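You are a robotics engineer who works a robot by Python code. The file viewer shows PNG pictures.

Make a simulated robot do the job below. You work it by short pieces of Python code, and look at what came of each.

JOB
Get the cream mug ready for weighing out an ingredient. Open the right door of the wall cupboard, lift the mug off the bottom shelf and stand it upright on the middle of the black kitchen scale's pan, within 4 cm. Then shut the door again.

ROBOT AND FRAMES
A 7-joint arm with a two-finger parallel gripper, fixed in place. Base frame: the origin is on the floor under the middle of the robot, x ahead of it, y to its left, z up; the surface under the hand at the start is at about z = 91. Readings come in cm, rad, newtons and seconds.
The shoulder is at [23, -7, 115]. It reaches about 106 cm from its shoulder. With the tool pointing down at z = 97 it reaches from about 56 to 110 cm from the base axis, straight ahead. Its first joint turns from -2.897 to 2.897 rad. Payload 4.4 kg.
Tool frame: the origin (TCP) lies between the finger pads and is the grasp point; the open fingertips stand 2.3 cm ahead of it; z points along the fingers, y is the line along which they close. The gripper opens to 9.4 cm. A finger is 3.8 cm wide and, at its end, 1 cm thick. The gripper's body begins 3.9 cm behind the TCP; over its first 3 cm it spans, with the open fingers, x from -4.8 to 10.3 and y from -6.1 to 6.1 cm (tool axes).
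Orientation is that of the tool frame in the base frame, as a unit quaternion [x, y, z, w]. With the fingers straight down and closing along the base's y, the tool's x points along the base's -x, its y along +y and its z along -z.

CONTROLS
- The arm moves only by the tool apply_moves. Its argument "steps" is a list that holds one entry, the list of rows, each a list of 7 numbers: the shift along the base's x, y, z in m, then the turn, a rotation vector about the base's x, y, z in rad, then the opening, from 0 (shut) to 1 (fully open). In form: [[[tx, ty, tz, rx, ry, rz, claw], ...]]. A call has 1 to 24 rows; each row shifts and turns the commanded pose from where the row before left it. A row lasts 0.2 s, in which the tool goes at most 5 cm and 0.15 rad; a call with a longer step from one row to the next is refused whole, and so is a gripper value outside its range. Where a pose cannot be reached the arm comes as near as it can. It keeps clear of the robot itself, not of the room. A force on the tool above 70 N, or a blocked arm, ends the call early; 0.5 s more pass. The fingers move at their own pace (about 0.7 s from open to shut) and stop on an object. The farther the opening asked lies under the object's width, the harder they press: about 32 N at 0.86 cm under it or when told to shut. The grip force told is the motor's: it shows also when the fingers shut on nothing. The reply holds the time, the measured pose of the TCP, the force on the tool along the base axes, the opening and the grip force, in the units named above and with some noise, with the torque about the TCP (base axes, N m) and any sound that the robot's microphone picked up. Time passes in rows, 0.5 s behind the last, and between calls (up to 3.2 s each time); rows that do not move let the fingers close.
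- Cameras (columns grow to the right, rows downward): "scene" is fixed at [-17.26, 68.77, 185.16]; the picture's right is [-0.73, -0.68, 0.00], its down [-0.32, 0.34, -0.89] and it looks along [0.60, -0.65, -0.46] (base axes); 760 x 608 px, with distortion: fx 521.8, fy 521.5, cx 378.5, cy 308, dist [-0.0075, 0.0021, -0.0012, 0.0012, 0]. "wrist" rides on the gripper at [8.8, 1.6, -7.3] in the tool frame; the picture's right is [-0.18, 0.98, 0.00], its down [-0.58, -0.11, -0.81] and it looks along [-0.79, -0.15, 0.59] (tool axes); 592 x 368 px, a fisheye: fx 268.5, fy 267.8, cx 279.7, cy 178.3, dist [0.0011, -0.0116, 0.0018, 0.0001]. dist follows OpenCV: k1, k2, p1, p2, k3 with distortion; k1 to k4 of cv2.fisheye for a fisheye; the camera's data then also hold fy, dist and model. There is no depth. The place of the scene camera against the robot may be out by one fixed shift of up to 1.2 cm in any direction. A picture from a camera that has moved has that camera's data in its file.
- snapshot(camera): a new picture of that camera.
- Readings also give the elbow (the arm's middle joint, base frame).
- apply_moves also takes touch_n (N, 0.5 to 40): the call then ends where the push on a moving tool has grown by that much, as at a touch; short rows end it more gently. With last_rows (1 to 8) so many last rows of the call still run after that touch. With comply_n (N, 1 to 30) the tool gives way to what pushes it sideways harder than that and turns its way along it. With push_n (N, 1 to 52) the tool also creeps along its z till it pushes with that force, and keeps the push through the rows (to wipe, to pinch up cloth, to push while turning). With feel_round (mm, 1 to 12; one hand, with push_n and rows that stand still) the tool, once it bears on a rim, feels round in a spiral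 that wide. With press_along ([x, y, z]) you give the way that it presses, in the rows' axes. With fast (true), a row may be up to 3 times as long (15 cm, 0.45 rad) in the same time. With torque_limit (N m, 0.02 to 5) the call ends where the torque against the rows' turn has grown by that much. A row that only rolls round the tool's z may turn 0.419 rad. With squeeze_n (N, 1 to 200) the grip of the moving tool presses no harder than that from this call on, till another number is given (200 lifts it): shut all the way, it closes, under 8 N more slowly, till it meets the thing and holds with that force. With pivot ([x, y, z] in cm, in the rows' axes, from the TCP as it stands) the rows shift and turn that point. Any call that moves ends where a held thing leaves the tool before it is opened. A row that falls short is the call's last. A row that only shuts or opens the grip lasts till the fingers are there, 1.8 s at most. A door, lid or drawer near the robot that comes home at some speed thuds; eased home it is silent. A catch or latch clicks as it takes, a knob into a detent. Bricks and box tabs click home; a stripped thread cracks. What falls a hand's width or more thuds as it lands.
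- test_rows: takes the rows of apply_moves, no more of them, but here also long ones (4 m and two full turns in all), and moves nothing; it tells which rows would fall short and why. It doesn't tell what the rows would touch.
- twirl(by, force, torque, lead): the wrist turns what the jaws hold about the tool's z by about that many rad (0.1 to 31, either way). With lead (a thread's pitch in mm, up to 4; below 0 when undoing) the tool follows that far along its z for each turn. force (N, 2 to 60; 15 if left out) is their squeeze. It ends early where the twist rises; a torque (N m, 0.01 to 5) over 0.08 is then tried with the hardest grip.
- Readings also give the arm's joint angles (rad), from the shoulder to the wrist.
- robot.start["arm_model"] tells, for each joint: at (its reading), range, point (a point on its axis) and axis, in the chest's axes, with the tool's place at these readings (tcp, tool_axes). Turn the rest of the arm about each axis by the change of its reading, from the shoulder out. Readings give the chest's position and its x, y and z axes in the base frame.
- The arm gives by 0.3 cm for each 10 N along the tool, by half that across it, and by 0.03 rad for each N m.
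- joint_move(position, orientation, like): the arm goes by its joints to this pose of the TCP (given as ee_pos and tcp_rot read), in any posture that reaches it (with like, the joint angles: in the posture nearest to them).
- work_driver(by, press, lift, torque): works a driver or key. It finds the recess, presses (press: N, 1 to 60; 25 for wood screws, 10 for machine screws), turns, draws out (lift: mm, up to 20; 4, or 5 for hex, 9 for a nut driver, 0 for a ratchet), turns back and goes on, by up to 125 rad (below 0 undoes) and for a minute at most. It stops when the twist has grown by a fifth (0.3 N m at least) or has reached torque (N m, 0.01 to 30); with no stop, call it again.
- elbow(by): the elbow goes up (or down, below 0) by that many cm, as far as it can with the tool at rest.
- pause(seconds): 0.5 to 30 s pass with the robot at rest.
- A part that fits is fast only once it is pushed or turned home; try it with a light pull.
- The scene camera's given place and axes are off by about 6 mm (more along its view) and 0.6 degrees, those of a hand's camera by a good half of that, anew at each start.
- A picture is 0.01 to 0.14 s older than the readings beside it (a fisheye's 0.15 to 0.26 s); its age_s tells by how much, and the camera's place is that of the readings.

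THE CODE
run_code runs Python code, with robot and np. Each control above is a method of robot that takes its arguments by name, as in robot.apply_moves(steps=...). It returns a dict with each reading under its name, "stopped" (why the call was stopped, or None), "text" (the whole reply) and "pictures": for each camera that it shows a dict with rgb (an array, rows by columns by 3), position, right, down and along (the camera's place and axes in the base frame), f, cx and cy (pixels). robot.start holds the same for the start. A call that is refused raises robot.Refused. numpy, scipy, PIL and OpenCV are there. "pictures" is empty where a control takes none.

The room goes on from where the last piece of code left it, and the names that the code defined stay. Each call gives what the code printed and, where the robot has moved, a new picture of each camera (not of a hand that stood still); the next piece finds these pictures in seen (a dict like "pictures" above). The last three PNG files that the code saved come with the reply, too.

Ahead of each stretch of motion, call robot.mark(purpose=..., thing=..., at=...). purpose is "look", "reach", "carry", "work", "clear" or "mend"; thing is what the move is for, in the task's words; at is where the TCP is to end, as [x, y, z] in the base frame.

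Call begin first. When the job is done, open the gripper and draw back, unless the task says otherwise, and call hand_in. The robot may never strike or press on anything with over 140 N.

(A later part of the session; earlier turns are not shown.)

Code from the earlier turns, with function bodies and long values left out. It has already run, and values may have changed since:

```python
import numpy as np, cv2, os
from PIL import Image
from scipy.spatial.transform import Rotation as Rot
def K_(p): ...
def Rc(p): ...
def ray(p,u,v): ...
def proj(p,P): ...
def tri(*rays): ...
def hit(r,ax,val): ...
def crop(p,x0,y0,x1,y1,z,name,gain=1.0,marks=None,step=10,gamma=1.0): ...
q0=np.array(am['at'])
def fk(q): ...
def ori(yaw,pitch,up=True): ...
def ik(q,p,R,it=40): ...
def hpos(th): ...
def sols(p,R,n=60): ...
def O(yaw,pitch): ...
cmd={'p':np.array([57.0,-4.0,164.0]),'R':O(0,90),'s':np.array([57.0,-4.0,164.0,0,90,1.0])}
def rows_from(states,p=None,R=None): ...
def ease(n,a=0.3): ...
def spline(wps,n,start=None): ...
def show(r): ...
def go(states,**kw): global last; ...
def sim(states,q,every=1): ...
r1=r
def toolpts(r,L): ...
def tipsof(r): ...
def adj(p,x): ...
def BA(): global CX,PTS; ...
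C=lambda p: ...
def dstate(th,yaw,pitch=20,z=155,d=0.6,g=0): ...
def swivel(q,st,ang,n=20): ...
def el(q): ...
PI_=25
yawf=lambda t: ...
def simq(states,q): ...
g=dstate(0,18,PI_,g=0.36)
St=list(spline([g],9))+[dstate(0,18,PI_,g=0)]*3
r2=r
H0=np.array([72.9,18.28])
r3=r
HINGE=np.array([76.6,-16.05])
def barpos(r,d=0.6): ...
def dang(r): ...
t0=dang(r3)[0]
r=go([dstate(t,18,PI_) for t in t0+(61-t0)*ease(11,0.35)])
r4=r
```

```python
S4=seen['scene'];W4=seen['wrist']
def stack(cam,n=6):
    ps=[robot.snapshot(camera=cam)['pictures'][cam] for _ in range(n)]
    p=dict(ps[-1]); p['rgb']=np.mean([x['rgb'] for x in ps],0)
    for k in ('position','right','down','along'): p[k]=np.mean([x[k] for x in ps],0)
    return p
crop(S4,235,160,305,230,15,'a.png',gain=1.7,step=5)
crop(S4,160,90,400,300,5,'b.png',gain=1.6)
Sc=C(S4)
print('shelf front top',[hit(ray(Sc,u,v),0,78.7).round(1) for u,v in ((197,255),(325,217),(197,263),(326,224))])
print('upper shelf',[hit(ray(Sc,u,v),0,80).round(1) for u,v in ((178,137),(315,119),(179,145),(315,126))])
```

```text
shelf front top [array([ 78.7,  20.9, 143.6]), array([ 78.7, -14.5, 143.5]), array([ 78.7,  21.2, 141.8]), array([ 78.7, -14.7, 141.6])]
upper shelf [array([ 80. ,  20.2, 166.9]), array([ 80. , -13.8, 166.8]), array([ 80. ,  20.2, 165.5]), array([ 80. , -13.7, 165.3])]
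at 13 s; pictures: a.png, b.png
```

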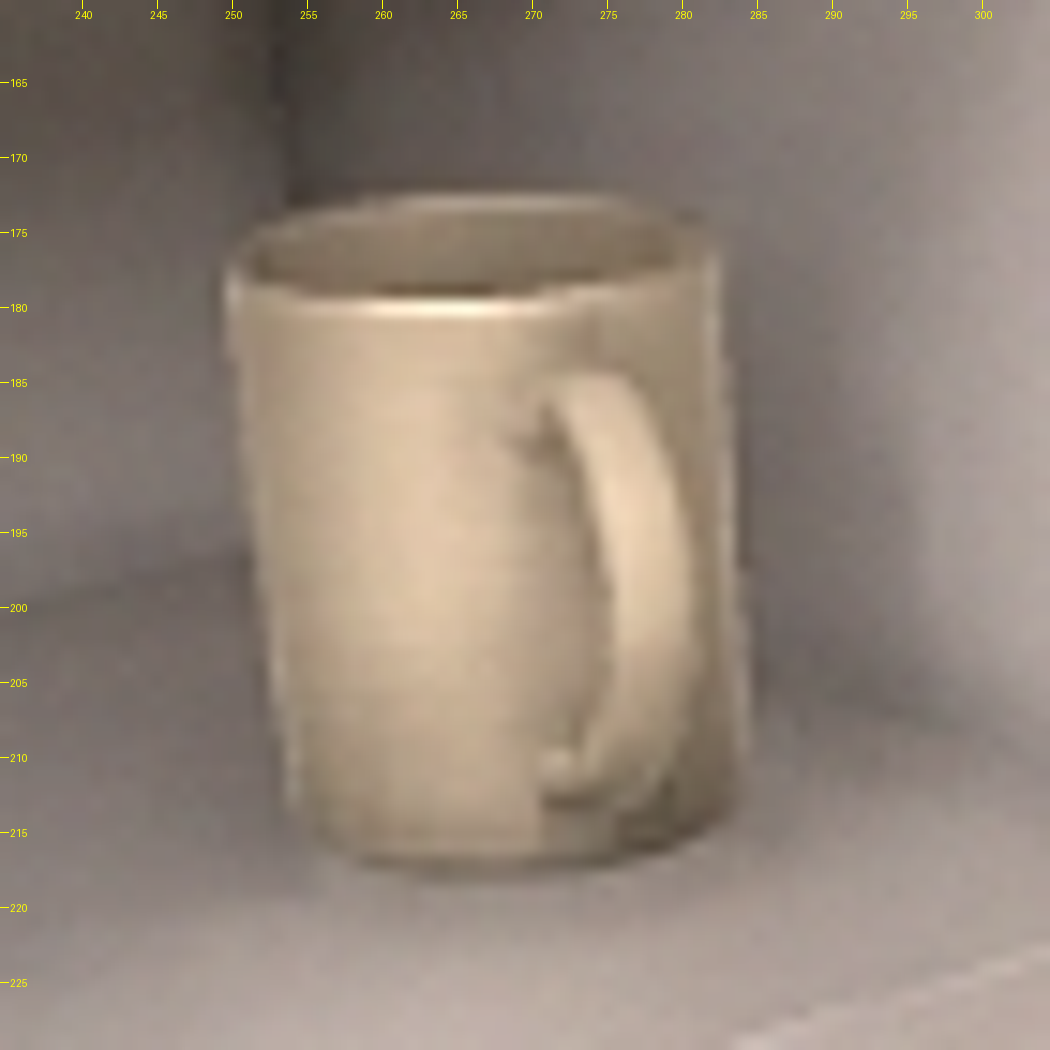

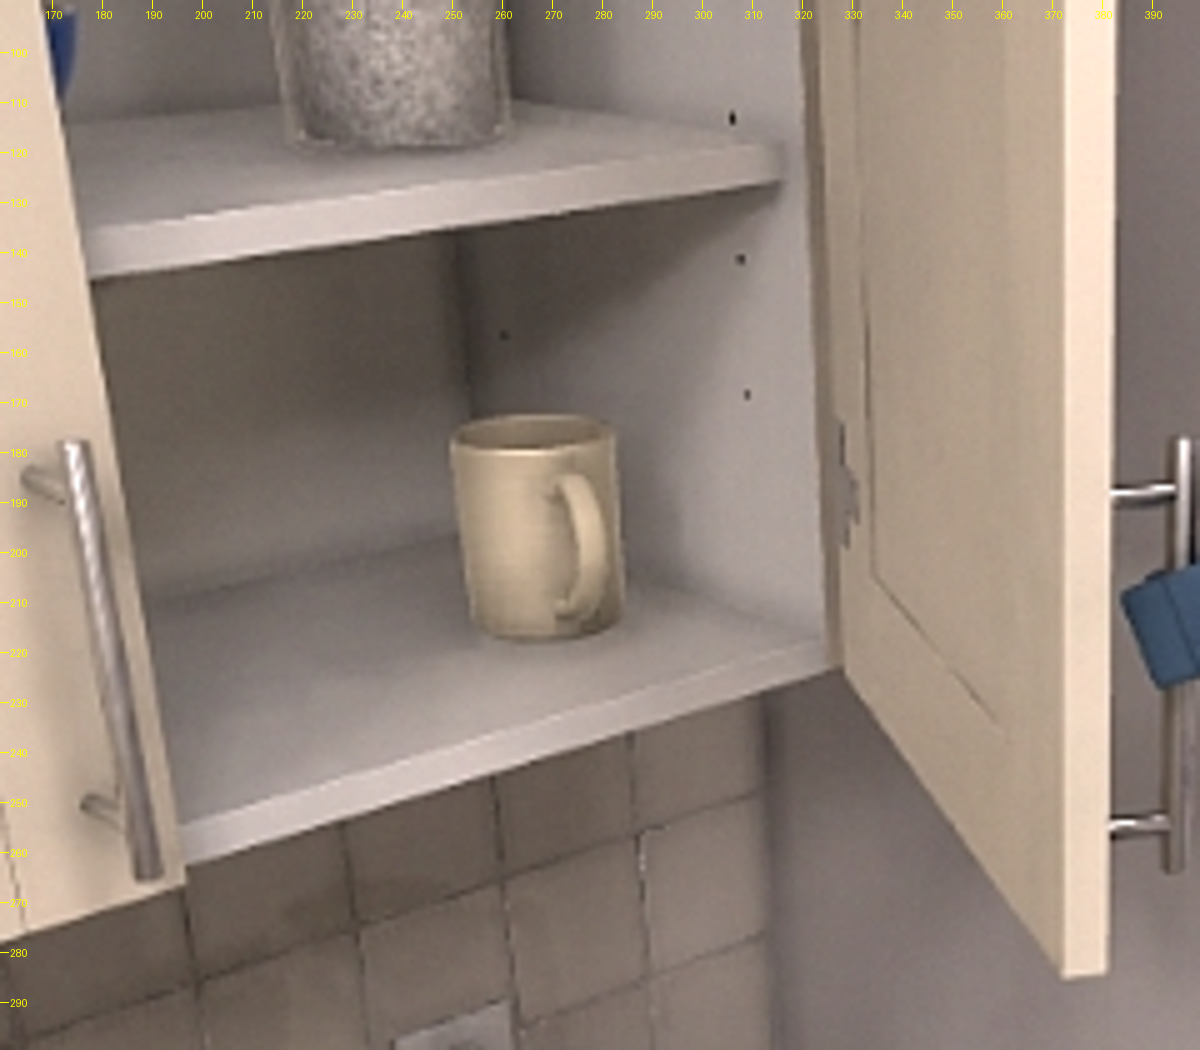

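```python
ZS=143.6
def circ(c,r,z,n=40):
    a=np.linspace(0,2*np.pi,n,endpoint=False); return np.c_[c[0]+r*np.cos(a),c[1]+r*np.sin(a),np.full(n,z)]
near=hit(ray(Sc,268.8,217.6),2,ZS); o,d=ray(Sc,268.8,217.6); dh=d[:2]/np.linalg.norm(d[:2])
M=near[:2]+3.6*dh; print(near,M,np.degrees(np.arctan2(dh[1],dh[0])))
def onplane(r,c,n):
    o,d=r; return o+d*((np.r_[c[:2],0]-o)@n)/(d@n)
n_=np.r_[dh,0]
for nm,uv in dict(rimL=(249.4,177.7),rimR=(282.7,175.8),botL=(253.4,210),botR=(284.8,208),hatt=(272.5,186.5),hatt2=(273,211.5),hout=(278.2,199),hl=(275.5,199),hr=(280.6,199)).items():
    P=onplane(ray(Sc,*uv),M,n_); print(nm,P.round(2),np.cross(np.r_[dh,0],np.r_[P[:2]-M,0])[2].round(2))
crop(S4,235,160,305,230,15,'a.png',gain=1.7,step=5,marks=proj(Sc,np.r_[circ(M,4.0,153.4),circ(M,3.6,ZS)]))
```

```text
[ 88.07507021  -4.16172793 143.6       ] [91.03671588 -6.20834829] -34.64608621769439
rimL [ 93.18  -3.11 152.84] 3.77
rimR [ 88.57  -9.77 152.94] -4.33
botL [ 93.1   -3.22 144.67] 3.64
botR [ 88.63  -9.69 144.73] -4.23
hatt [ 90.12  -7.54 150.4 ] -1.62
hatt2 [ 90.36  -7.19 143.99] -1.19
hout [ 89.47  -8.48 147.15] -2.76
hl [ 89.85  -7.93 147.19] -2.09
hr [ 89.13  -8.97 147.12] -3.36
at 13 s; pictures: a.png
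```

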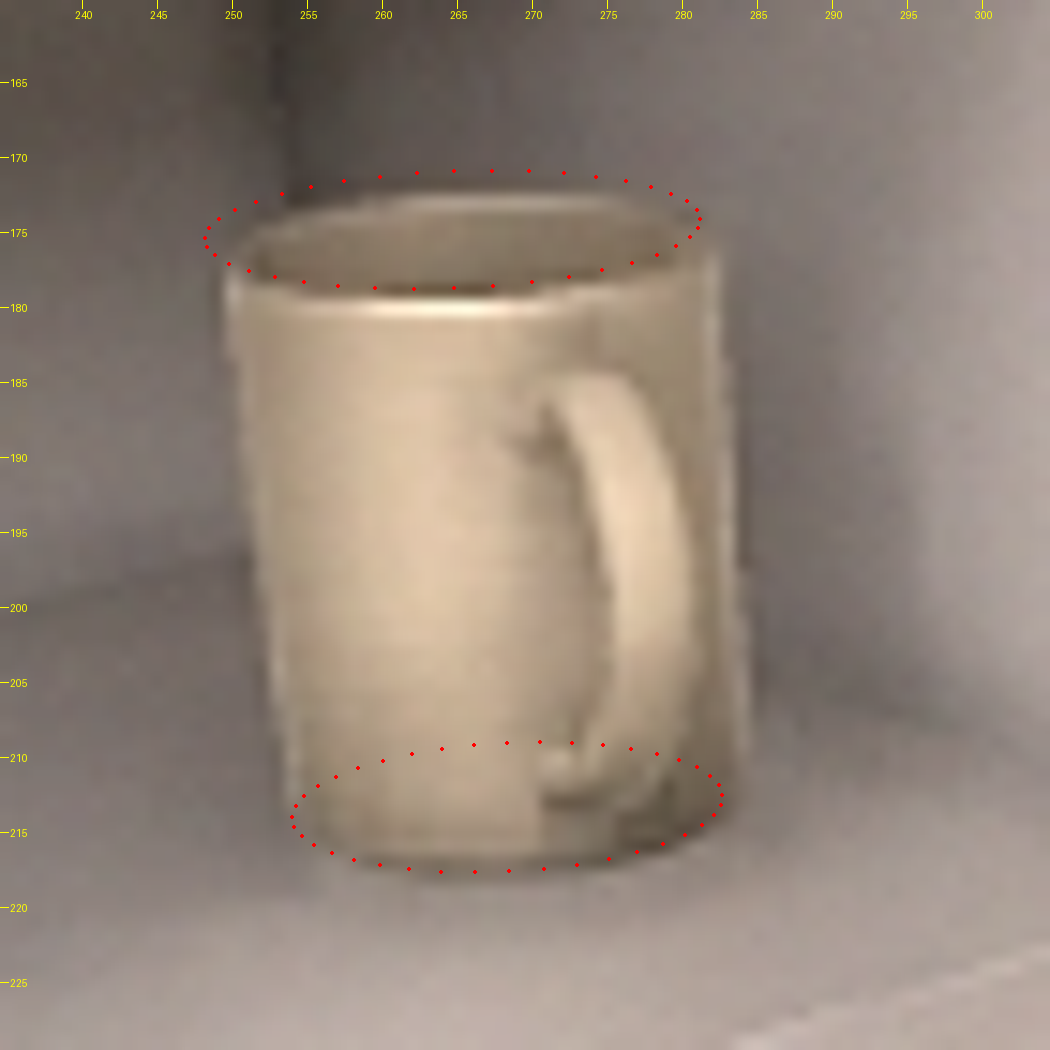

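```python
M=np.array([90.9,-6.4]); MY=-15
def boxpts(x,y,z,n=5):
    return np.array([[a,b,c] for a in np.linspace(*x,3) for b in np.linspace(*y,n) for c in np.linspace(*z,3)])
def handpts(gap):
    g=gap/2
    return np.r_[boxpts((-1.9,1.9),(g,g+1),(0,2.3),2),boxpts((-1.9,1.9),(-g-1,-g),(0,2.3),2),
      boxpts((-1.9,1.9),(g,g+1.5),(-3.9,0.3),2),boxpts((-1.9,1.9),(-g-1.5,-g),(-3.9,0.3),2),
      boxpts((-2.3,2.3),(-6.1,6.1),(-10,-3.9),17),boxpts((-5.2,-2),(-2,2),(-9,-5),3),boxpts((2,11.3),(0.2,3.3),(-9.8,-6.2),3)]
def dbox(P,lo,hi):
    d=np.maximum(np.array(lo)-P,P-np.array(hi)); return np.linalg.norm(np.maximum(d,0),axis=1)+np.minimum(d.max(1),0)
bw=[hit(ray(Sc,*uv),2,101.5) for uv in ((249,424),(358,408),(305,382),(300,450))]; print(np.round(bw,1)); BW=np.mean(bw,0)
def clear(q,gap,th):
    t,R,P,A=fk(q); H=t+handpts(gap)@R.T
    seg=lambda a,b,n:np.linspace(a,b,n)
    pts=np.r_[H,[P[6]],[P[5]],seg(P[4],P[5],12),seg(P[3],P[4],4),seg(P[1],P[3],10)]
    rad=np.r_[np.zeros(len(H)),4,5.2,np.linspace(5,4,12),np.linspace(7,5,4),np.full(10,6)]
    a=np.radians(th);Rz=np.array([[np.cos(a),-np.sin(a),0],[np.sin(a),np.cos(a),0],[0,0,1]])
    D=(pts-np.r_[HINGE,0])@Rz; hb=H0-HINGE
    o=dict(door=dbox(D,(0.1,0,141.8),(2.0,38.1,215)),bar=dbox(D,(*hb,144.5),(*hb,161.4))-.6,wall=pts[:,1]+34.7,
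      shelf=dbox(pts,(78.7,-16,141.8),(108,60,143.6)),shelf2=dbox(pts,(79.5,-16,165.2),(108,60,167)),side=dbox(pts,(78.7,-16.1,141.8),(108,-14.3,215)),
      ldoor=np.minimum(dbox(pts,(76.7,22.2,141.8),(78.7,60,215)),dbox(pts,(72.2,25.2,144.5),(77,26.4,161.4))),counter=dbox(pts,(44,-35,80),(108,150,91)),
      bowl=np.hypot(np.maximum(np.linalg.norm(pts[:,:2]-BW[:2],axis=1)-14,0),np.maximum(pts[:,2]-103,0)))
    return {k:float((v-rad).min()) for k,v in o.items()}
def check(name,states,q,th):
    Q=simq(states,q); th=np.broadcast_to(th,len(Q))
    cs=[clear(x,max(1.2,st[5]*9.4),t) for x,st,t in zip(Q,states,th)]
    m={k:round(min(c[k] for c in cs),1) for k in cs[0]}
    print(' ',name,{k:v for k,v in m.items() if v<6},'el',el(Q[-1]),Q[-1].round(2),'dq',abs(np.diff(np.r_[[q],Q],axis=0)).max().round(2))
    return Q[-1]
def mstate(c,yaw,z,r=7.5,pitch=38,g=0.):
    a=np.radians(yaw); return [c[0]-r*np.cos(a),c[1]-r*np.sin(a),z,yaw,pitch,g]
SC=np.array([66.0,36.2]); ZP=92.5
qn=np.array(last['joint angles']); TH=89
def around(): 
    e=dstate(TH,22,25,g=.33)
    return e,[e[0]-4,e[1]-.9,155,21,25,.33],[e[0]-8.2,e[1]+4,154.5,14,26,.33],[e[0]-7.5,-9,154,5,28,.4],[43,-3,153,-4,31,.45]
for a in (0,-.15,-.3,-.45):
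    print(a)
    q=swivel(qn,cmd['s'],a); print('  ',el(q))
    ts=np.linspace(61,TH,10)
    q=check('open',[dstate(t,np.interp(t,[61,TH],[18,22]),25) for t in ts],q,ts)
    e,*ar=around()
    pre=mstate(M,MY,149,r=19,g=.5)
    q=check('to mug',spline(ar+[pre],30,start=e),q,TH)
    gr=mstate(M,MY,149,g=.5)
    q=check('grasp',spline([gr],8,start=pre),q,TH)
    pl=mstate(SC,35,ZP+5.4)
    q=check('carry',spline([mstate(M,MY,151.5,r=10),mstate([70,1],-8,150),mstate([66,22],20,130),mstate(SC,35,106),pl],40,start=gr),q,TH)
    q=check('back',spline([mstate(SC,35,101,r=12,g=.5),[54,20,125,25,34,.5],[47,3,149,8,30,.4]]+ar[::-1][1:]+[e],40,start=pl),q,TH)
    ts=np.linspace(TH,0,24)
    q=check('shut',[dstate(t,np.interp(t,[61,TH],[18,22]),25) for t in ts],q,ts)
```

```text
[[ 71.3  18.7 101.5]
 [ 56.7  -3.6 101.5]
 [ 74.7  -1.5 101.5]
 [ 55.6  15.9 101.5]]
0
   [ -7.9 -20.1 147.6]
  open {'door': 1.0, 'bar': 0.0, 'wall': -2.0} el [ -8.6 -29.7 141.1] [-0.58 -1.06 -0.43  2.1  -0.17  0.91 -0.25] dq 0.04
  to mug {'door': 0.7, 'bar': 0.8, 'wall': -2.0, 'shelf': 5.3} el [ 17.7  -1.6 161.1] [ 0.49 -0.23  0.6   1.89 -0.34  0.61  0.61] dq 0.06
  grasp {'door': 1.5, 'shelf': 2.5, 'shelf2': 5.5, 'side': 4.4} el [ 29.2  -7.6 161.4] [ 0.53  0.05  0.7   1.67 -0.6   0.65  0.74] dq 0.05
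  carry {'door': 1.6, 'shelf': 2.6, 'shelf2': 4.3, 'side': 4.4, 'counter': 1.8, 'bowl': 2.7} el [ 28.1  28.7 144.7] [ 1.63 -0.81  2.42  2.39 -0.08 -0.75  0.66] dq 0.25
unreachable rows 6
  back {'door': 0.6, 'bar': 0.9, 'wall': 0.1, 'counter': 1.9, 'bowl': 2.3} el [ -9.3 -27.6 141.9] [-0.52 -1.04 -0.44  2.1  -0.09  0.9  -0.32] dq 0.34
  shut {'door': 1.0, 'bar': 0.0, 'wall': 0.1, 'ldoor': 2.7} el [ 19.3  -4.3 161.5] [ 0.13 -0.16  0.57  1.79 -0.19  0.37  0.31] dq 0.05
-0.15
   [ -9.4 -14.8 147.9]
  open {'door': 1.0, 'bar': 0.0, 'wall': 3.8} el [-10.1 -23.9 143.4] [-0.42 -1.   -0.45  2.1   0.04  0.9  -0.46] dq 0.04
  to mug {'door': 0.7, 'bar': 0.8, 'wall': 3.4, 'shelf': 5.3} el [ 17.5   2.7 160.4] [ 0.78 -0.29  0.8   1.89 -0.12  0.59  0.42] dq 0.07
  grasp {'door': -0.3, 'bar': 5.5, 'shelf': 2.5, 'shelf2': 5.5, 'side': 4.4} el [ 29.6  -9.9 161.2] [ 0.97  0.1   1.19  1.67 -0.71  0.69  0.82] dq 0.14
  carry {'door': -0.2, 'bar': 5.7, 'shelf': 2.6, 'shelf2': 4.3, 'side': 4.4, 'counter': 1.8, 'bowl': 2.7} el [ 31.5  26.3 146.7] [ 1.75 -0.75  2.57  2.39  0.02 -0.75  0.49] dq 0.32
unreachable rows 26
  back {'door': -5.6, 'bar': -5.0, 'wall': -16.0, 'counter': 1.9, 'bowl': 2.3} el [ 43.5 -43.5 136.1] [ 1.11  1.18  2.56  2.1   1.64 -1.63 -2.23] dq 0.54
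unreachable rows 16
  shut {'door': -6.0, 'bar': -4.2, 'wall': -15.8, 'ldoor': 2.7} el [ 42.3 -24.7 153.8] [ 0.88  0.63  2.11  1.79  1.62 -1.07 -1.99] dq 0.28
-0.3
   [-10.   -9.3 148.1]
  open {'door': 1.0, 'bar': 0.0, 'wall': 4.1} el [-10.5 -17.8 145.8] [-0.26 -0.93 -0.46  2.1   0.24  0.92 -0.66] dq 0.05
  to mug {'door': 0.7, 'bar': 0.8, 'wall': 3.4, 'shelf': 5.3} el [ 17.8   7.2 159.2] [ 1.   -0.38  0.91  1.89  0.14  0.59  0.2 ] dq 0.07
  grasp {'door': 5.0, 'shelf': 2.5, 'shelf2': 5.5, 'side': 4.4} el [ 28.7   1.8 160.6] [ 1.73 -0.2   1.67  1.67 -0.06  0.57  0.33] dq 0.17
  carry {'door': 5.0, 'shelf': 2.6, 'shelf2': 4.3, 'side': 4.4, 'counter': 1.8, 'bowl': 2.7} el [ 31.4  26.3 146.7] [ 1.75 -0.75  2.56  2.39  0.02 -0.75  0.49] dq 0.35
unreachable rows 26
  back {'door': -5.6, 'bar': -5.0, 'wall': -16.0, 'counter': 1.9, 'bowl': 2.3} el [ 43.5 -43.5 136.1] [ 1.11  1.18  2.56  2.1   1.64 -1.63 -2.23] dq 0.54
unreachable rows 16
  shut {'door': -6.0, 'bar': -4.1, 'wall': -15.8, 'ldoor': 2.7} el [ 43.6 -25.  153. ] [ 0.85  0.67  2.12  1.79  1.59 -1.11 -1.99] dq 0.3
-0.45
   [ -9.9  -3.7 148.1]
  open {'door': 1.0, 'bar': 0.0, 'wall': 4.1} el [ -9.8 -11.9 148. ] [-0.09 -0.87 -0.46  2.1   0.43  0.98 -0.85] dq 0.05
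  to mug {'door': 0.7, 'bar': 0.8, 'wall': 3.4, 'shelf': 5.3} el [ 18.6  11.5 157.7] [ 1.16 -0.47  0.96  1.89  0.38  0.62 -0.01] dq 0.07
  grasp {'door': 5.0, 'shelf': 2.5, 'shelf2': 5.5, 'side': 4.4} el [ 29.4   7.2 159.1] [ 1.72 -0.33  1.52  1.67  0.29  0.59  0.06] dq 0.11
  carry {'door': 5.0, 'shelf': 2.6, 'shelf2': 4.3, 'side': 4.4, 'counter': 1.8, 'bowl': 2.7} el [ 31.5  26.3 146.7] [ 1.75 -0.75  2.57  2.39  0.02 -0.75  0.49] dq 0.47
unreachable rows 26
  back {'door': -5.6, 'bar': -5.0, 'wall': -16.0, 'counter': 1.9, 'bowl': 2.3} el [ 43.5 -43.5 136.1] [ 1.11  1.18  2.56  2.1   1.64 -1.63 -2.23] dq 0.54
unreachable rows 16
  shut {'door': -6.0, 'bar': -4.1, 'wall': -15.8, 'ldoor': 2.7} el [ 42.6 -24.8 153.6] [ 0.87  0.64  2.11  1.79  1.61 -1.08 -1.99] dq 0.29
at 13 s; pictures: none, as the robot has not moved
```

```python
q=simq(spline([[63.5,16.3,155.5,12,20,0.45]],60,start=[57,-4,164,0,90,1]),q0)[-1]; print(q.round(3),r1['joint angles'])
q=simq(spline([dstate(0,18,25)],40,start=[63.5,16.3,155.5,12,20,0.45]),r1['joint angles'])[-1]; print(q.round(3),r2['joint angles'])
q=simq([dstate(t,18,25) for t in np.linspace(0,30,60)],r2['joint angles'])[-1]; print(q.round(3),r3['joint angles'])
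q=simq([dstate(t,18,25) for t in np.linspace(30,61,60)],r3['joint angles'])[-1]; print(q.round(3),r4['joint angles'])
for a in np.arange(0,-.8,-.1): print(round(a,1),fk(swivel(qn,cmd['s'],a))[2][3].round(2))
```

```text
[ 0.1   -0.386  0.529  1.959 -0.318  0.345  0.545] [0.093, -0.387, 0.524, 1.958, -0.321, 0.349, 0.545]
[-0.004 -0.149  0.457  1.785 -0.274  0.38   0.375] [0.007, -0.154, 0.469, 1.787, -0.288, 0.38, 0.393]
[-0.217 -0.537  0.23   2.066 -0.09   0.477  0.228] [-0.225, -0.538, 0.22, 2.068, -0.08, 0.475, 0.213]
[-0.393 -0.887 -0.073  2.192 -0.083  0.701  0.026] [-0.391, -0.892, -0.072, 2.194, -0.079, 0.702, 0.021]
0.0 [ -7.88 -20.09 147.64]
-0.1 [ -8.95 -16.56 147.83]
-0.2 [ -9.66 -12.94 147.97]
-0.3 [-10.02  -9.25 148.07]
-0.4 [-10.    -5.54 148.13]
-0.5 [ -9.61  -1.83 148.13]
-0.6 [ -8.85   1.83 148.09]
-0.7 [ -7.73   5.4  148.01]
at 13 s; pictures: none, as the robot has not moved
```

```python
robot.mark(purpose="work",thing="right door of the wall cupboard",at=[round(float(v),1) for v in dstate(89,22,25)[:3]])
try:
    r=robot.elbow(by=0.5); last=r; print(r['text'])
except robot.Refused as e: print('refused',e)
```

```text
t: 13.5
ee_pos: [44.16, -2.78, 154.92]
tcp_rot: [-0.132, 0.833, 0.084, 0.53]
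wrist_force: [-2.5, 1.5, -0.3]
wrist_torque: [-0.11, -0.13, 0.1]
finger_gap: 1.2
finger_force: 19.9
joint angles: [-0.389, -0.892, -0.072, 2.194, -0.079, 0.702, 0.023]
elbow: [-7.62, -20.13, 147.38]
chest position: [23.05, -0.01, 114.97]
chest axes: [[1.0, 0.0, -0.0005], [0.0, 1.0, 0.0004], [0.0005, -0.0004, 1.0]]
at 14 s; pictures: scene, wrist
```

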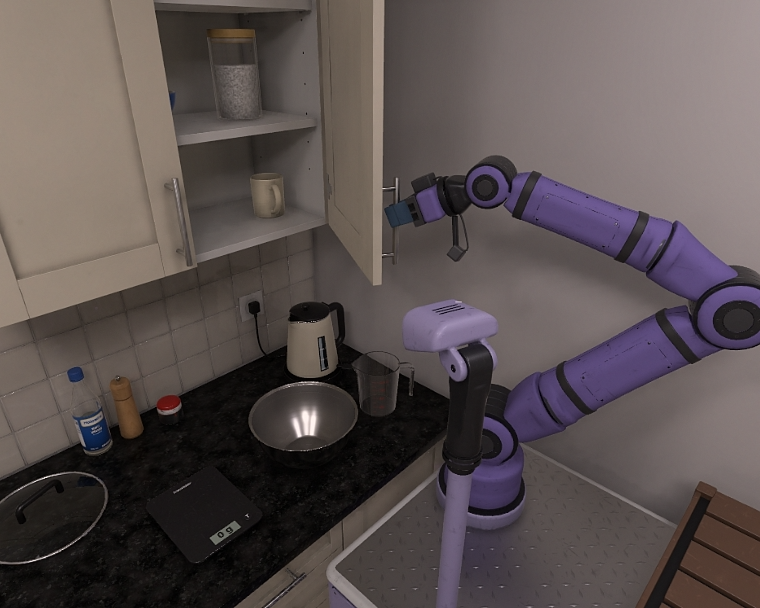

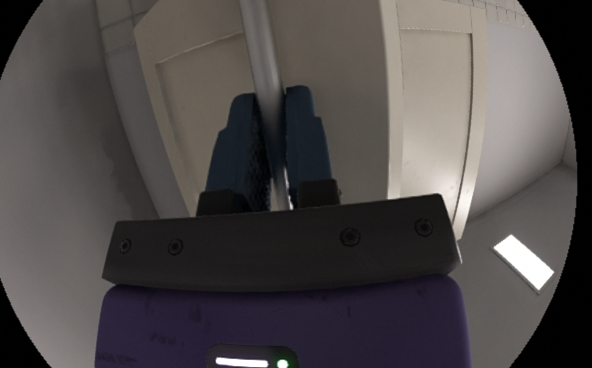

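```python
r=go([dstate(t,18,25) for t in 61+9*ease(5,0.4)]); print(dang(r))
qn=np.array(r['joint angles'])
for a in np.arange(0,-1.1,-.1): print(round(a,1),fk(swivel(qn,cmd['s'],a))[2][3].round(2))
```

```text
stopped: None
t: 15.4
ee_pos: [42.4, -7.9, 155.02]
tcp_rot: [-0.13, 0.833, 0.083, 0.532]
wrist_force: [-2.7, 0.3, -0.1]
wrist_torque: [-0.1, 0.19, -0.03]
finger_gap: 1.19
finger_force: 19.7
joint angles: [-0.422, -0.962, -0.173, 2.189, -0.103, 0.768, -0.049]
elbow: [-9.41, -22.43, 144.82]
joints allow a turn about the tool's z of: [4.189, -4.014]
chest position: [23.04, -0.02, 114.97]
chest axes: [[1.0, 0.0, -0.0004], [0.0, 1.0, 0.0005], [0.0004, -0.0005, 1.0]]
err [-0.1   0.07  0.02] [ 0.001 -0.002 -0.005]
(np.float64(69.93157107951906), np.float64(0.1167218647468573))
0.0 [ -9.27 -22.58 145.11]
-0.1 [-10.26 -19.07 145.63]
-0.2 [-10.89 -15.48 146.13]
-0.3 [-11.16 -11.82 146.61]
-0.4 [-11.06  -8.15 147.05]
-0.5 [-10.59  -4.49 147.46]
-0.6 [ -9.75  -0.88 147.83]
-0.7 [ -8.55   2.63 148.16]
-0.8 [ -7.     6.01 148.43]
-0.9 [ -5.12   9.21 148.66]
-1.0 [ -2.92  12.22 148.84]
at 15 s; pictures: scene, wrist
```

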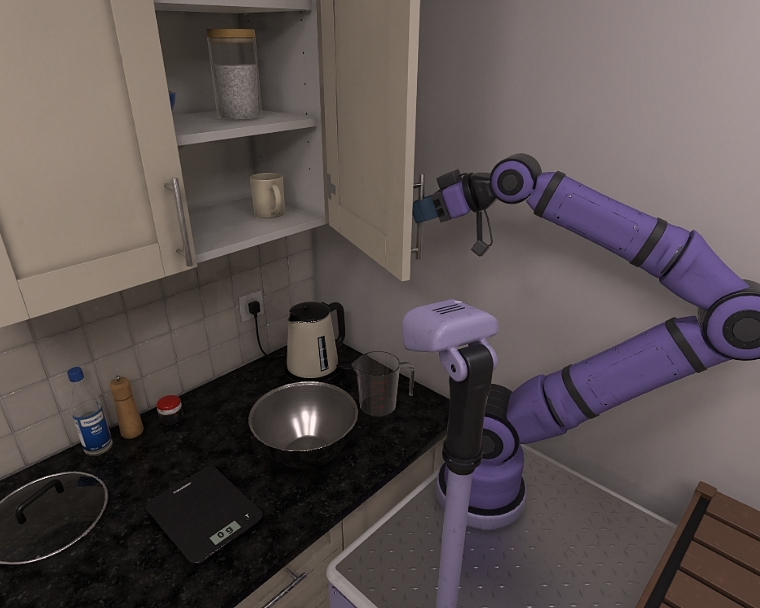

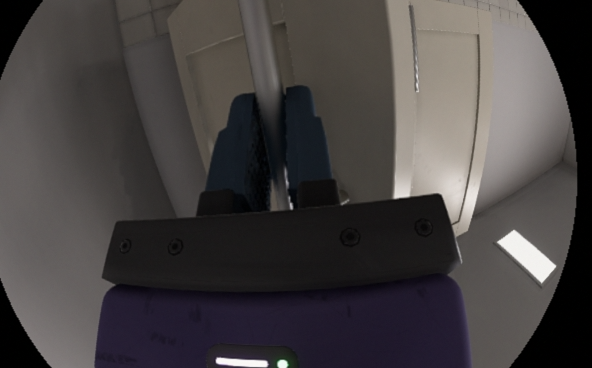

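```python
S5=seen['scene'];W5=seen['wrist']
try:
    r=robot.elbow(by=1.8); last=r; print(r['text'])
except robot.Refused as e: print('refused',e)
```

```text
t: 16.6
ee_pos: [42.42, -7.85, 155.03]
tcp_rot: [-0.131, 0.833, 0.083, 0.531]
wrist_force: [-1.1, 0.0, 0.2]
wrist_torque: [-0.05, -0.19, -0.02]
finger_gap: 1.2
finger_force: 19.9
joint angles: [-0.134, -0.922, -0.155, 2.19, 0.272, 0.789, -0.426]
elbow: [-11.32, -12.14, 146.45]
chest position: [23.04, 0.01, 114.97]
chest axes: [[1.0, 0.0, -0.0005], [0.0, 1.0, 0.0002], [0.0005, -0.0002, 1.0]]
at 17 s; pictures: scene, wrist
```

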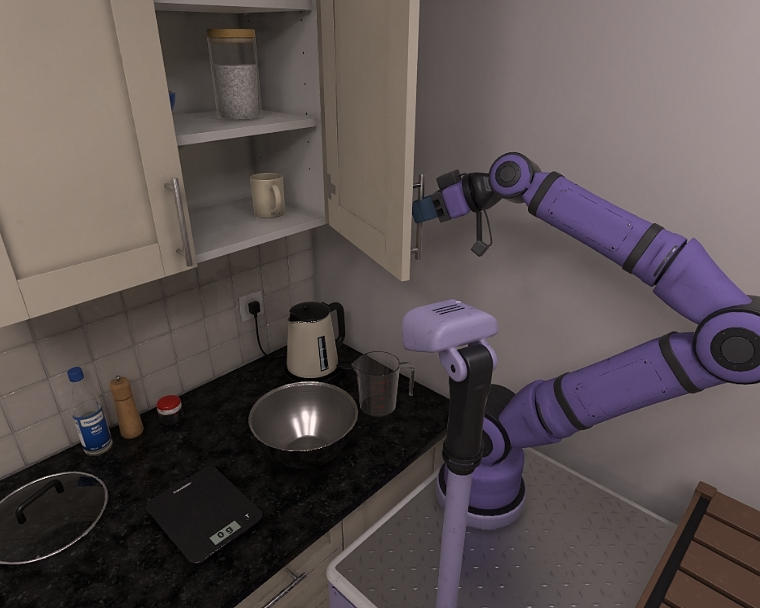

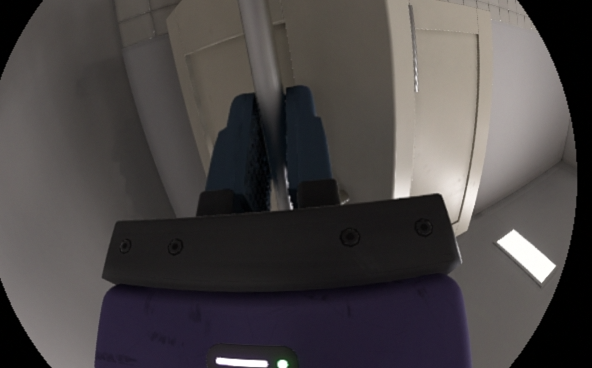

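```python
HINGE=np.array([76.5,-16.0]); TH=90
ts=70+20*ease(9,0.45)
St=[dstate(t,np.interp(t,[70,TH],[18,23]),25) for t in ts]
check('open',St,np.array(last['joint angles']),ts)
r=go(St); print(dang(r)); r6=r
```

```text
open {'door': 1.0, 'bar': 0.0, 'wall': 3.4} el [-10.4 -19.8 145.2] [-0.31 -0.95 -0.48  2.1   0.2   0.93 -0.63] dq 0.05
stopped: None
t: 18.8
ee_pos: [41.52, -19.66, 154.99]
tcp_rot: [-0.168, 0.826, 0.107, 0.526]
wrist_force: [-2.6, 0.5, 0.8]
wrist_torque: [0.02, 0.09, 0.17]
finger_gap: 1.2
finger_force: 20.4
joint angles: [-0.314, -0.951, -0.475, 2.098, 0.192, 0.93, -0.627]
elbow: [-10.61, -19.93, 145.06]
joints allow a turn about the tool's z of: [4.363, -3.84]
chest position: [23.04, -0.04, 114.97]
chest axes: [[1.0, 0.0, -0.0004], [0.0, 1.0, 0.0006], [0.0004, -0.0006, 1.0]]
err [-0.15  0.17 -0.01] [-0.  0. -0.]
(np.float64(89.68723609060075), np.float64(0.12917023772688196))
at 19 s; pictures: scene, wrist
```

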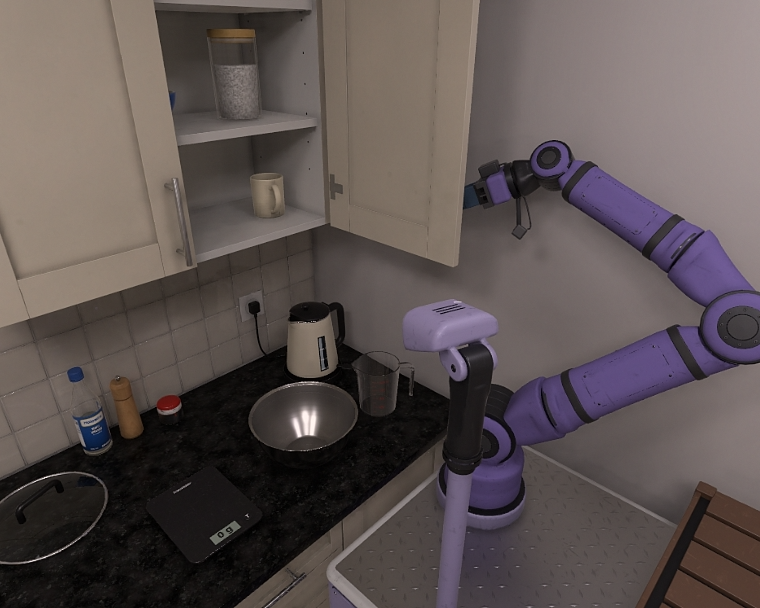

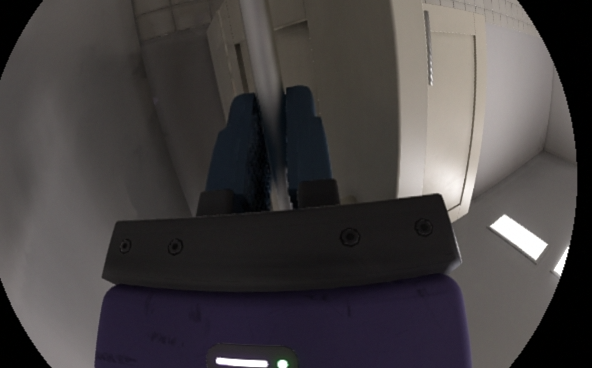

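```python
S6=seen['scene'];W6=seen['wrist']
print('door corners',proj(C(S6),[[38.4,-15.85,141.9],[38.4,-13.95,141.9]]))
E=cmd['s'].copy(); e=E.copy(); e[5]=.32
b1=[e[0]-4,e[1]-1.2,155,22,25,.32]; b2=[33.0,-20.0,155,17,25,.32]
St1=[e,e]+list(spline([b1,b2],7,start=e))
q=np.array(last['joint angles'])
pre=mstate(M,MY,149.3,r=20,g=.5)
St2=spline([[33.3,-14,154.6,11,26,.34],[36,-6.5,154,3,28,.4],[46,-1.5,152.5,-5,31,.45],pre],20,start=b2)
for st,x in zip(St1+list(St2),simq(St1+list(St2),q)):
    c=clear(x,st[5]*9.4,90); print(np.round(st,1),el(x),{k:round(v,1) for k,v in c.items() if v<6})
print(robot.test_rows(steps=[rows_from([St1[4],St1[-1]]+list(St2))])['text'])
print(np.linalg.norm(np.diff(St2[:,:3],axis=0),axis=1).max())
```

```text
door corners [[459.64103771 265.48157847]
 [454.23751749 268.11312899]]
[ 41.7 -19.8 155.   23.   25.    0.3] [-10.4 -20.  145.1] {'door': 0.5, 'bar': 0.9, 'wall': 3.4}
[ 41.7 -19.8 155.   23.   25.    0.3] [-10.4 -20.  145.1] {'door': 0.5, 'bar': 0.9, 'wall': 3.4}
[ 41.1 -20.1 155.   23.   25.    0.3] [-10.7 -19.9 144.7] {'door': 0.8, 'bar': 0.9, 'wall': 3.1}
[ 39.6 -20.7 155.   22.7  25.    0.3] [-11.6 -19.6 143.8] {'door': 1.4, 'bar': 0.9, 'wall': 2.6}
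[ 38.  -21.  155.   22.1  25.    0.3] [-12.6 -19.  142.9] {'door': 1.7, 'bar': 1.4, 'wall': 2.4}
[ 36.4 -21.  155.   21.2  25.    0.3] [-13.6 -18.1 141.9] {'door': 1.7, 'bar': 2.5, 'wall': 2.7}
[ 34.9 -20.7 155.   19.6  25.    0.3] [-14.6 -16.7 141.1] {'door': 2.2, 'bar': 3.8, 'wall': 3.4}
[ 33.5 -20.3 155.   17.8  25.    0.3] [-15.5 -15.2 140.3] {'door': 3.1, 'bar': 5.0, 'wall': 4.3}
[ 33.  -20.  155.   17.   25.    0.3] [-15.8 -14.5 140. ] {'door': 3.5, 'bar': 5.4, 'wall': 4.8}
[ 33.  -19.6 155.   16.6  25.1   0.3] [-15.9 -14.1 140. ] {'door': 3.4, 'bar': 5.3, 'wall': 5.4}
[ 33.  -18.4 154.9  15.4  25.2   0.3] [-16.1 -12.8 140.1] {'door': 3.0, 'bar': 5.2}
[ 33.1 -16.4 154.8  13.5  25.5   0.3] [-16.3 -10.9 140.1] {'door': 2.5, 'bar': 5.3}
[ 33.3 -14.  154.6  11.   26.    0.3] [-16.4  -8.3 140.2] {'door': 1.8}
[ 33.9 -11.  154.4   8.   26.7   0.4] [-16.2  -5.3 140.5] {'door': 1.4}
[ 35.1  -8.  154.2   4.8  27.5   0.4] [-15.6  -2.2 141. ] {'door': 3.4}
[ 36.7  -5.8 153.9   2.   28.3   0.4] [-14.5   0.4 141.9] {'door': 4.4}
[ 39.2  -3.8 153.5  -0.5  29.2   0.4] [-12.9   2.5 143.5] {'door': 4.4}
[ 42.4  -2.3 153.   -2.9  30.    0.4] [-10.6   4.4 145.5] {'door': 5.8}
[ 45.7  -1.5 152.5  -4.8  30.9   0.4] [ -8.1   5.7 147.6] {}
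[ 48.8  -1.4 152.1  -6.5  31.8   0.5] [ -5.5   6.5 149.5] {}
[ 51.9  -1.4 151.7  -8.2  32.7   0.5] [ -2.7   7.2 151.4] {}
[ 55.1  -1.3 151.3  -9.7  33.6   0.5] [  0.3   7.7 153.1] {}
[ 58.4  -1.3 150.9 -11.1  34.5   0.5] [  3.5   8.1 154.7] {}
[ 61.7  -1.3 150.5 -12.4  35.4   0.5] [  6.8   8.2 156.1] {}
[ 64.9  -1.2 150.1 -13.4  36.2   0.5] [ 10.    8.1 157.3] {}
[ 67.6  -1.2 149.8 -14.2  37.    0.5] [ 12.8   7.8 158.2] {}
[ 69.8  -1.2 149.5 -14.7  37.5   0.5] [ 14.9   7.4 158.8] {}
[ 71.1  -1.2 149.4 -14.9  37.9   0.5] [ 16.3   7.  159.1] {}
[ 71.6  -1.2 149.3 -15.   38.    0.5] [ 16.8   6.9 159.2] {}
every row is in reach
3.6003877712377723
at 19 s; pictures: scene, wrist
```

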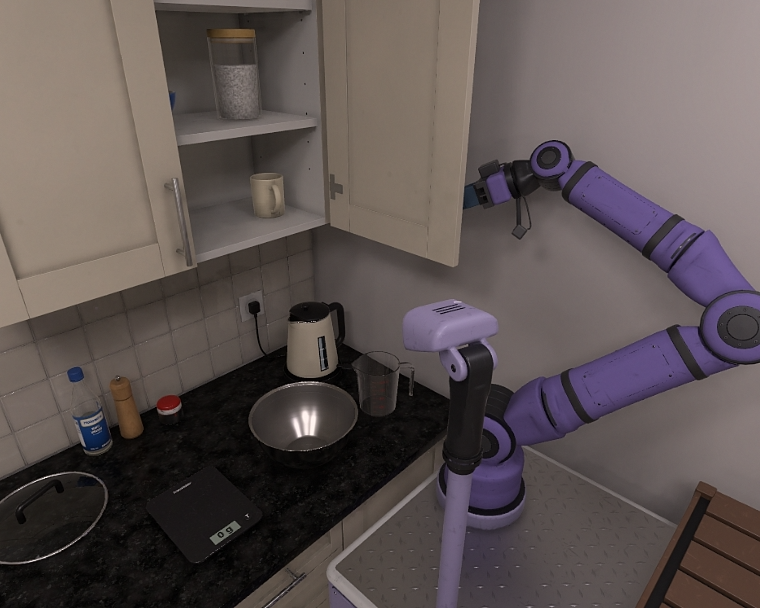

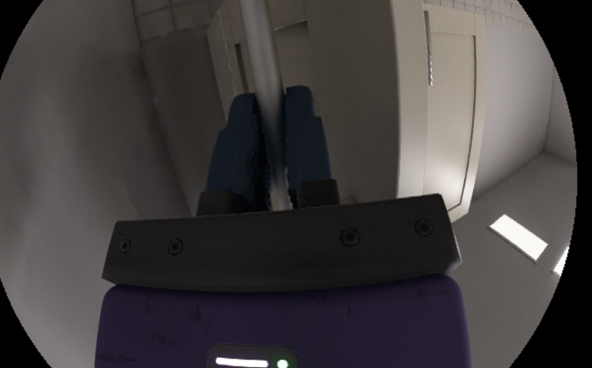

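```python
e[5]=.3
b1=[e[0]-4,e[1]-1.1,155,22,25,.3]; b2=[32.8,-19.8,155,17,25,.3]
robot.mark(purpose="clear",thing="handle of the wall cupboard's right door",at=b2[:3])
r=go([e,e,e]+list(spline([b1,b2],7,start=e))); r7=r
```

```text
stopped: None
t: 21.5
ee_pos: [32.82, -19.65, 155.03]
tcp_rot: [-0.125, 0.834, 0.081, 0.531]
wrist_force: [0.0, -0.5, 0.2]
wrist_torque: [0.02, 0.02, 0.02]
finger_gap: 2.79
finger_force: 0.0
joint angles: [-0.147, -1.093, -0.403, 2.108, 0.166, 1.059, -0.552]
elbow: [-15.95, -14.23, 139.95]
joints allow a turn about the tool's z of: [3.316, -3.84]
chest position: [23.04, -0.03, 114.97]
chest axes: [[1.0, 0.0, -0.0004], [0.0, 1.0, 0.0005], [0.0004, -0.0005, 1.0]]
err [0.02 0.15 0.03] [0.002 0.001 0.002]
at 21 s; pictures: scene, wrist
```

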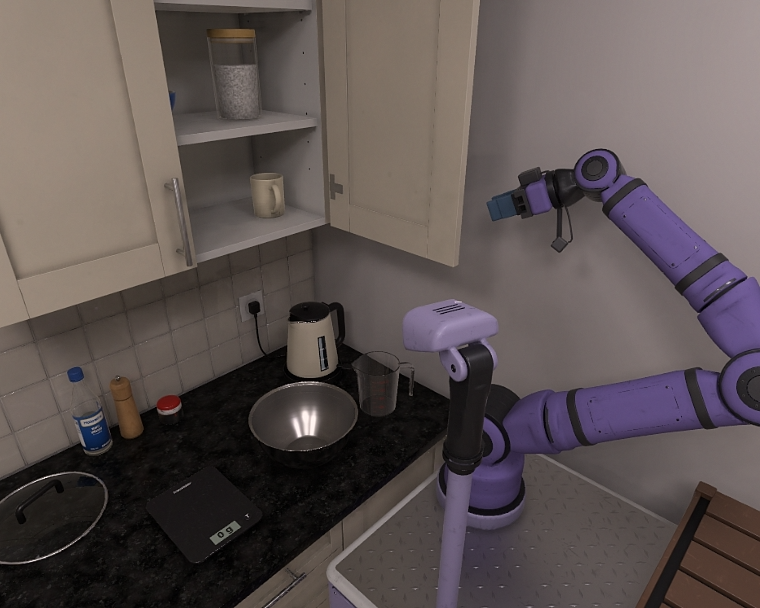

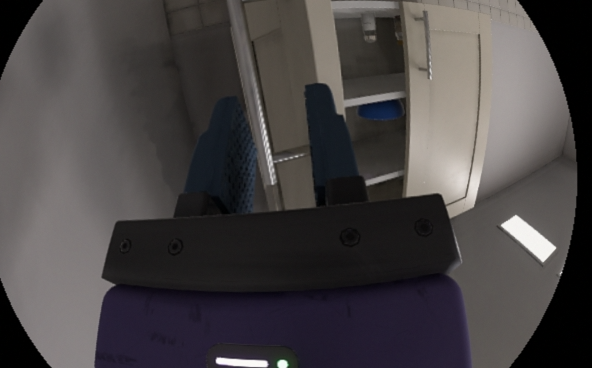

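```python
S7=seen['scene'];W7=stack('wrist')
crop(W7,325,0,445,125,8,'a.png',gain=1.8)
Image.open('a.png').rotate(180).save('a.png')
for uv in ((369,30),(398,30)):
    print([hit(ray(C(W7),*uv),0,x).round(1) for x in (88,95,102)])
```

```text
[array([ 88. ,  18.6, 149. ]), array([ 95. ,  22.9, 148.8]), array([102. ,  27.1, 148.7])]
[array([ 88. ,  28.5, 149.2]), array([ 95. ,  33.9, 149.1]), array([102. ,  39.2, 148.9])]
at 21 s; pictures: a.png
```

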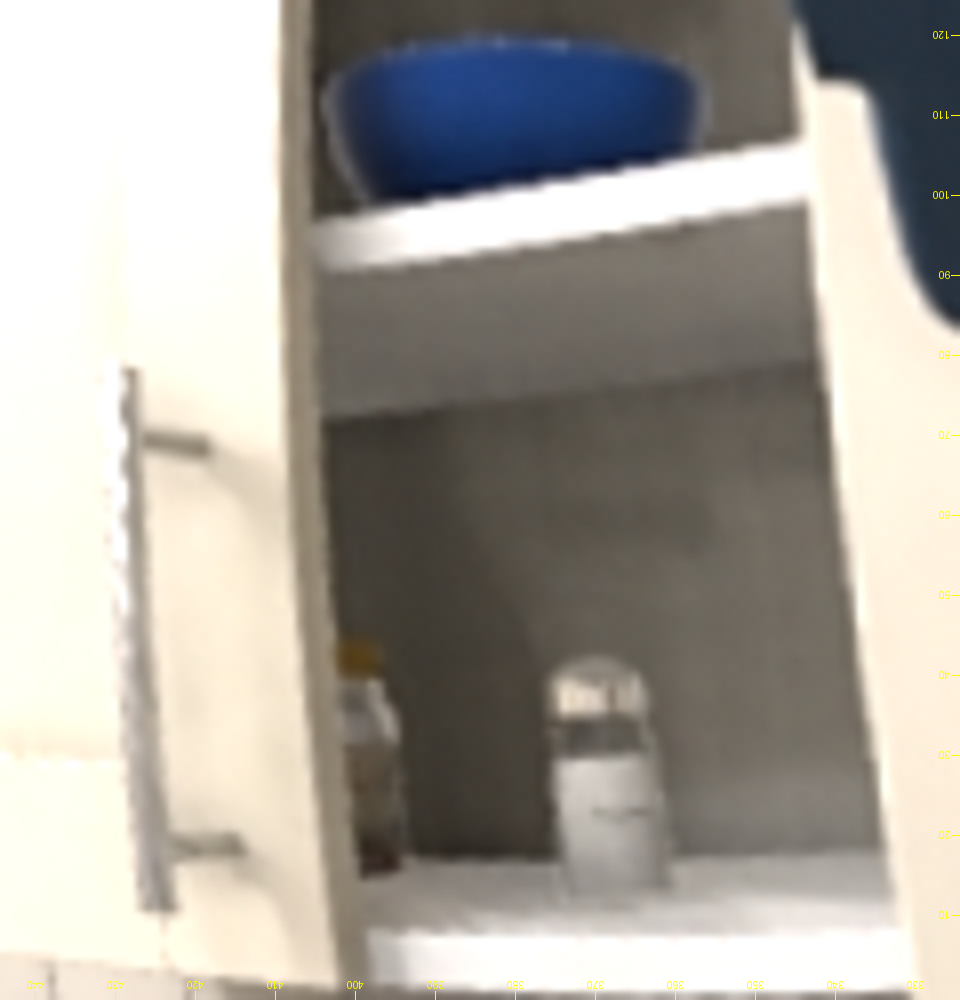

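```python
pre=mstate(M,MY,149.5,r=17,g=.5)
St2=spline([[32.6,-13.5,154.6,11,26,.32],[35.3,-6,154,3,28,.38],[46,-1.5,152.5,-5,31,.45],pre],21)
check('to mug',St2,np.array(last['joint angles']),90)
robot.mark(purpose="reach",thing="cream mug",at=[round(float(v),1) for v in mstate(M,MY,149)[:3]])
r=go(St2); r8=r
```

```text
to mug {'door': 2.4, 'bar': 5.5, 'wall': 5.5, 'shelf': 4.0} el [ 19.6   5.4 160. ] [ 1.03 -0.32  0.97  1.85  0.06  0.59  0.26] dq 0.09
stopped: None
t: 26.6
ee_pos: [74.44, -1.98, 149.43]
tcp_rot: [0.115, 0.891, -0.058, 0.436]
wrist_force: [-1.0, 0.0, 0.0]
wrist_torque: [0.01, 0.01, 0.0]
finger_gap: 4.78
finger_force: 0.0
joint angles: [1.03, -0.325, 0.958, 1.852, 0.063, 0.588, 0.251]
elbow: [19.39, 5.59, 159.87]
joints allow a turn about the tool's z of: [0.873, -3.665]
chest position: [23.01, 0.08, 115.04]
chest axes: [[1.0, 0.0, -0.001], [0.0, 1.0, 0.0], [0.001, 0.0, 1.0]]
err [-0.04  0.02 -0.07] [-0.004 -0.002  0.004]
at 27 s; pictures: scene, wrist
```

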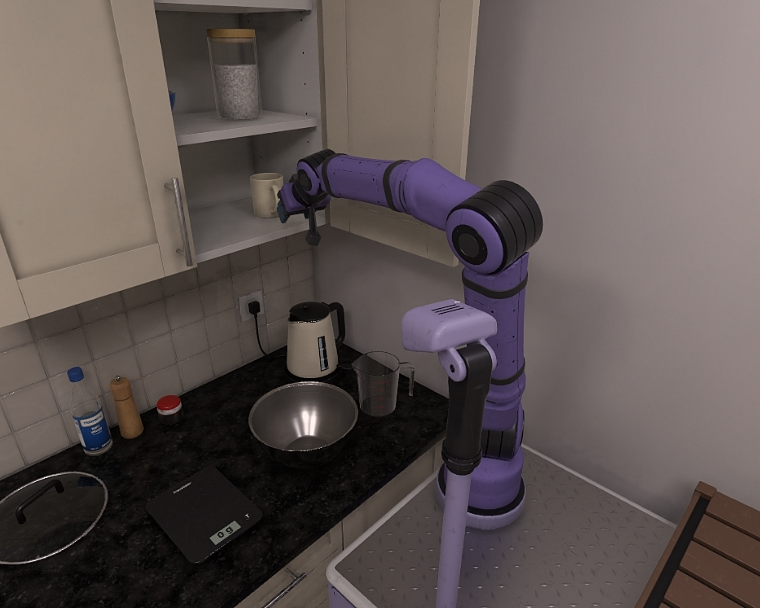

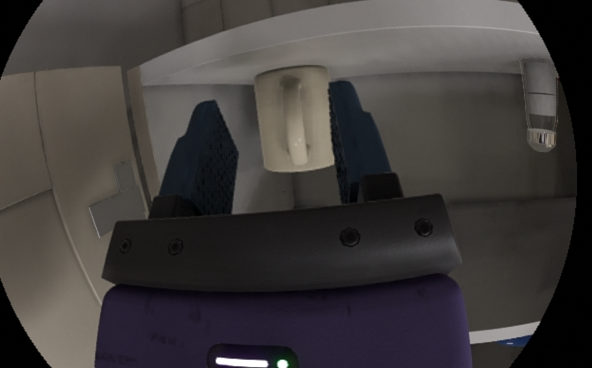

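```python
S8=seen['scene'];W8=stack('wrist');Wc=C(W8)
crop(W8,235,50,355,185,8,'a.png',gain=1.8,marks=proj(Wc,np.r_[circ(M,4.05,153.0),circ(M,3.6,ZS)]),step=5)
print(Wc['position'])
```

```text
[ 64.29184927   2.54052045 147.10777797]
at 27 s; pictures: a.png
```

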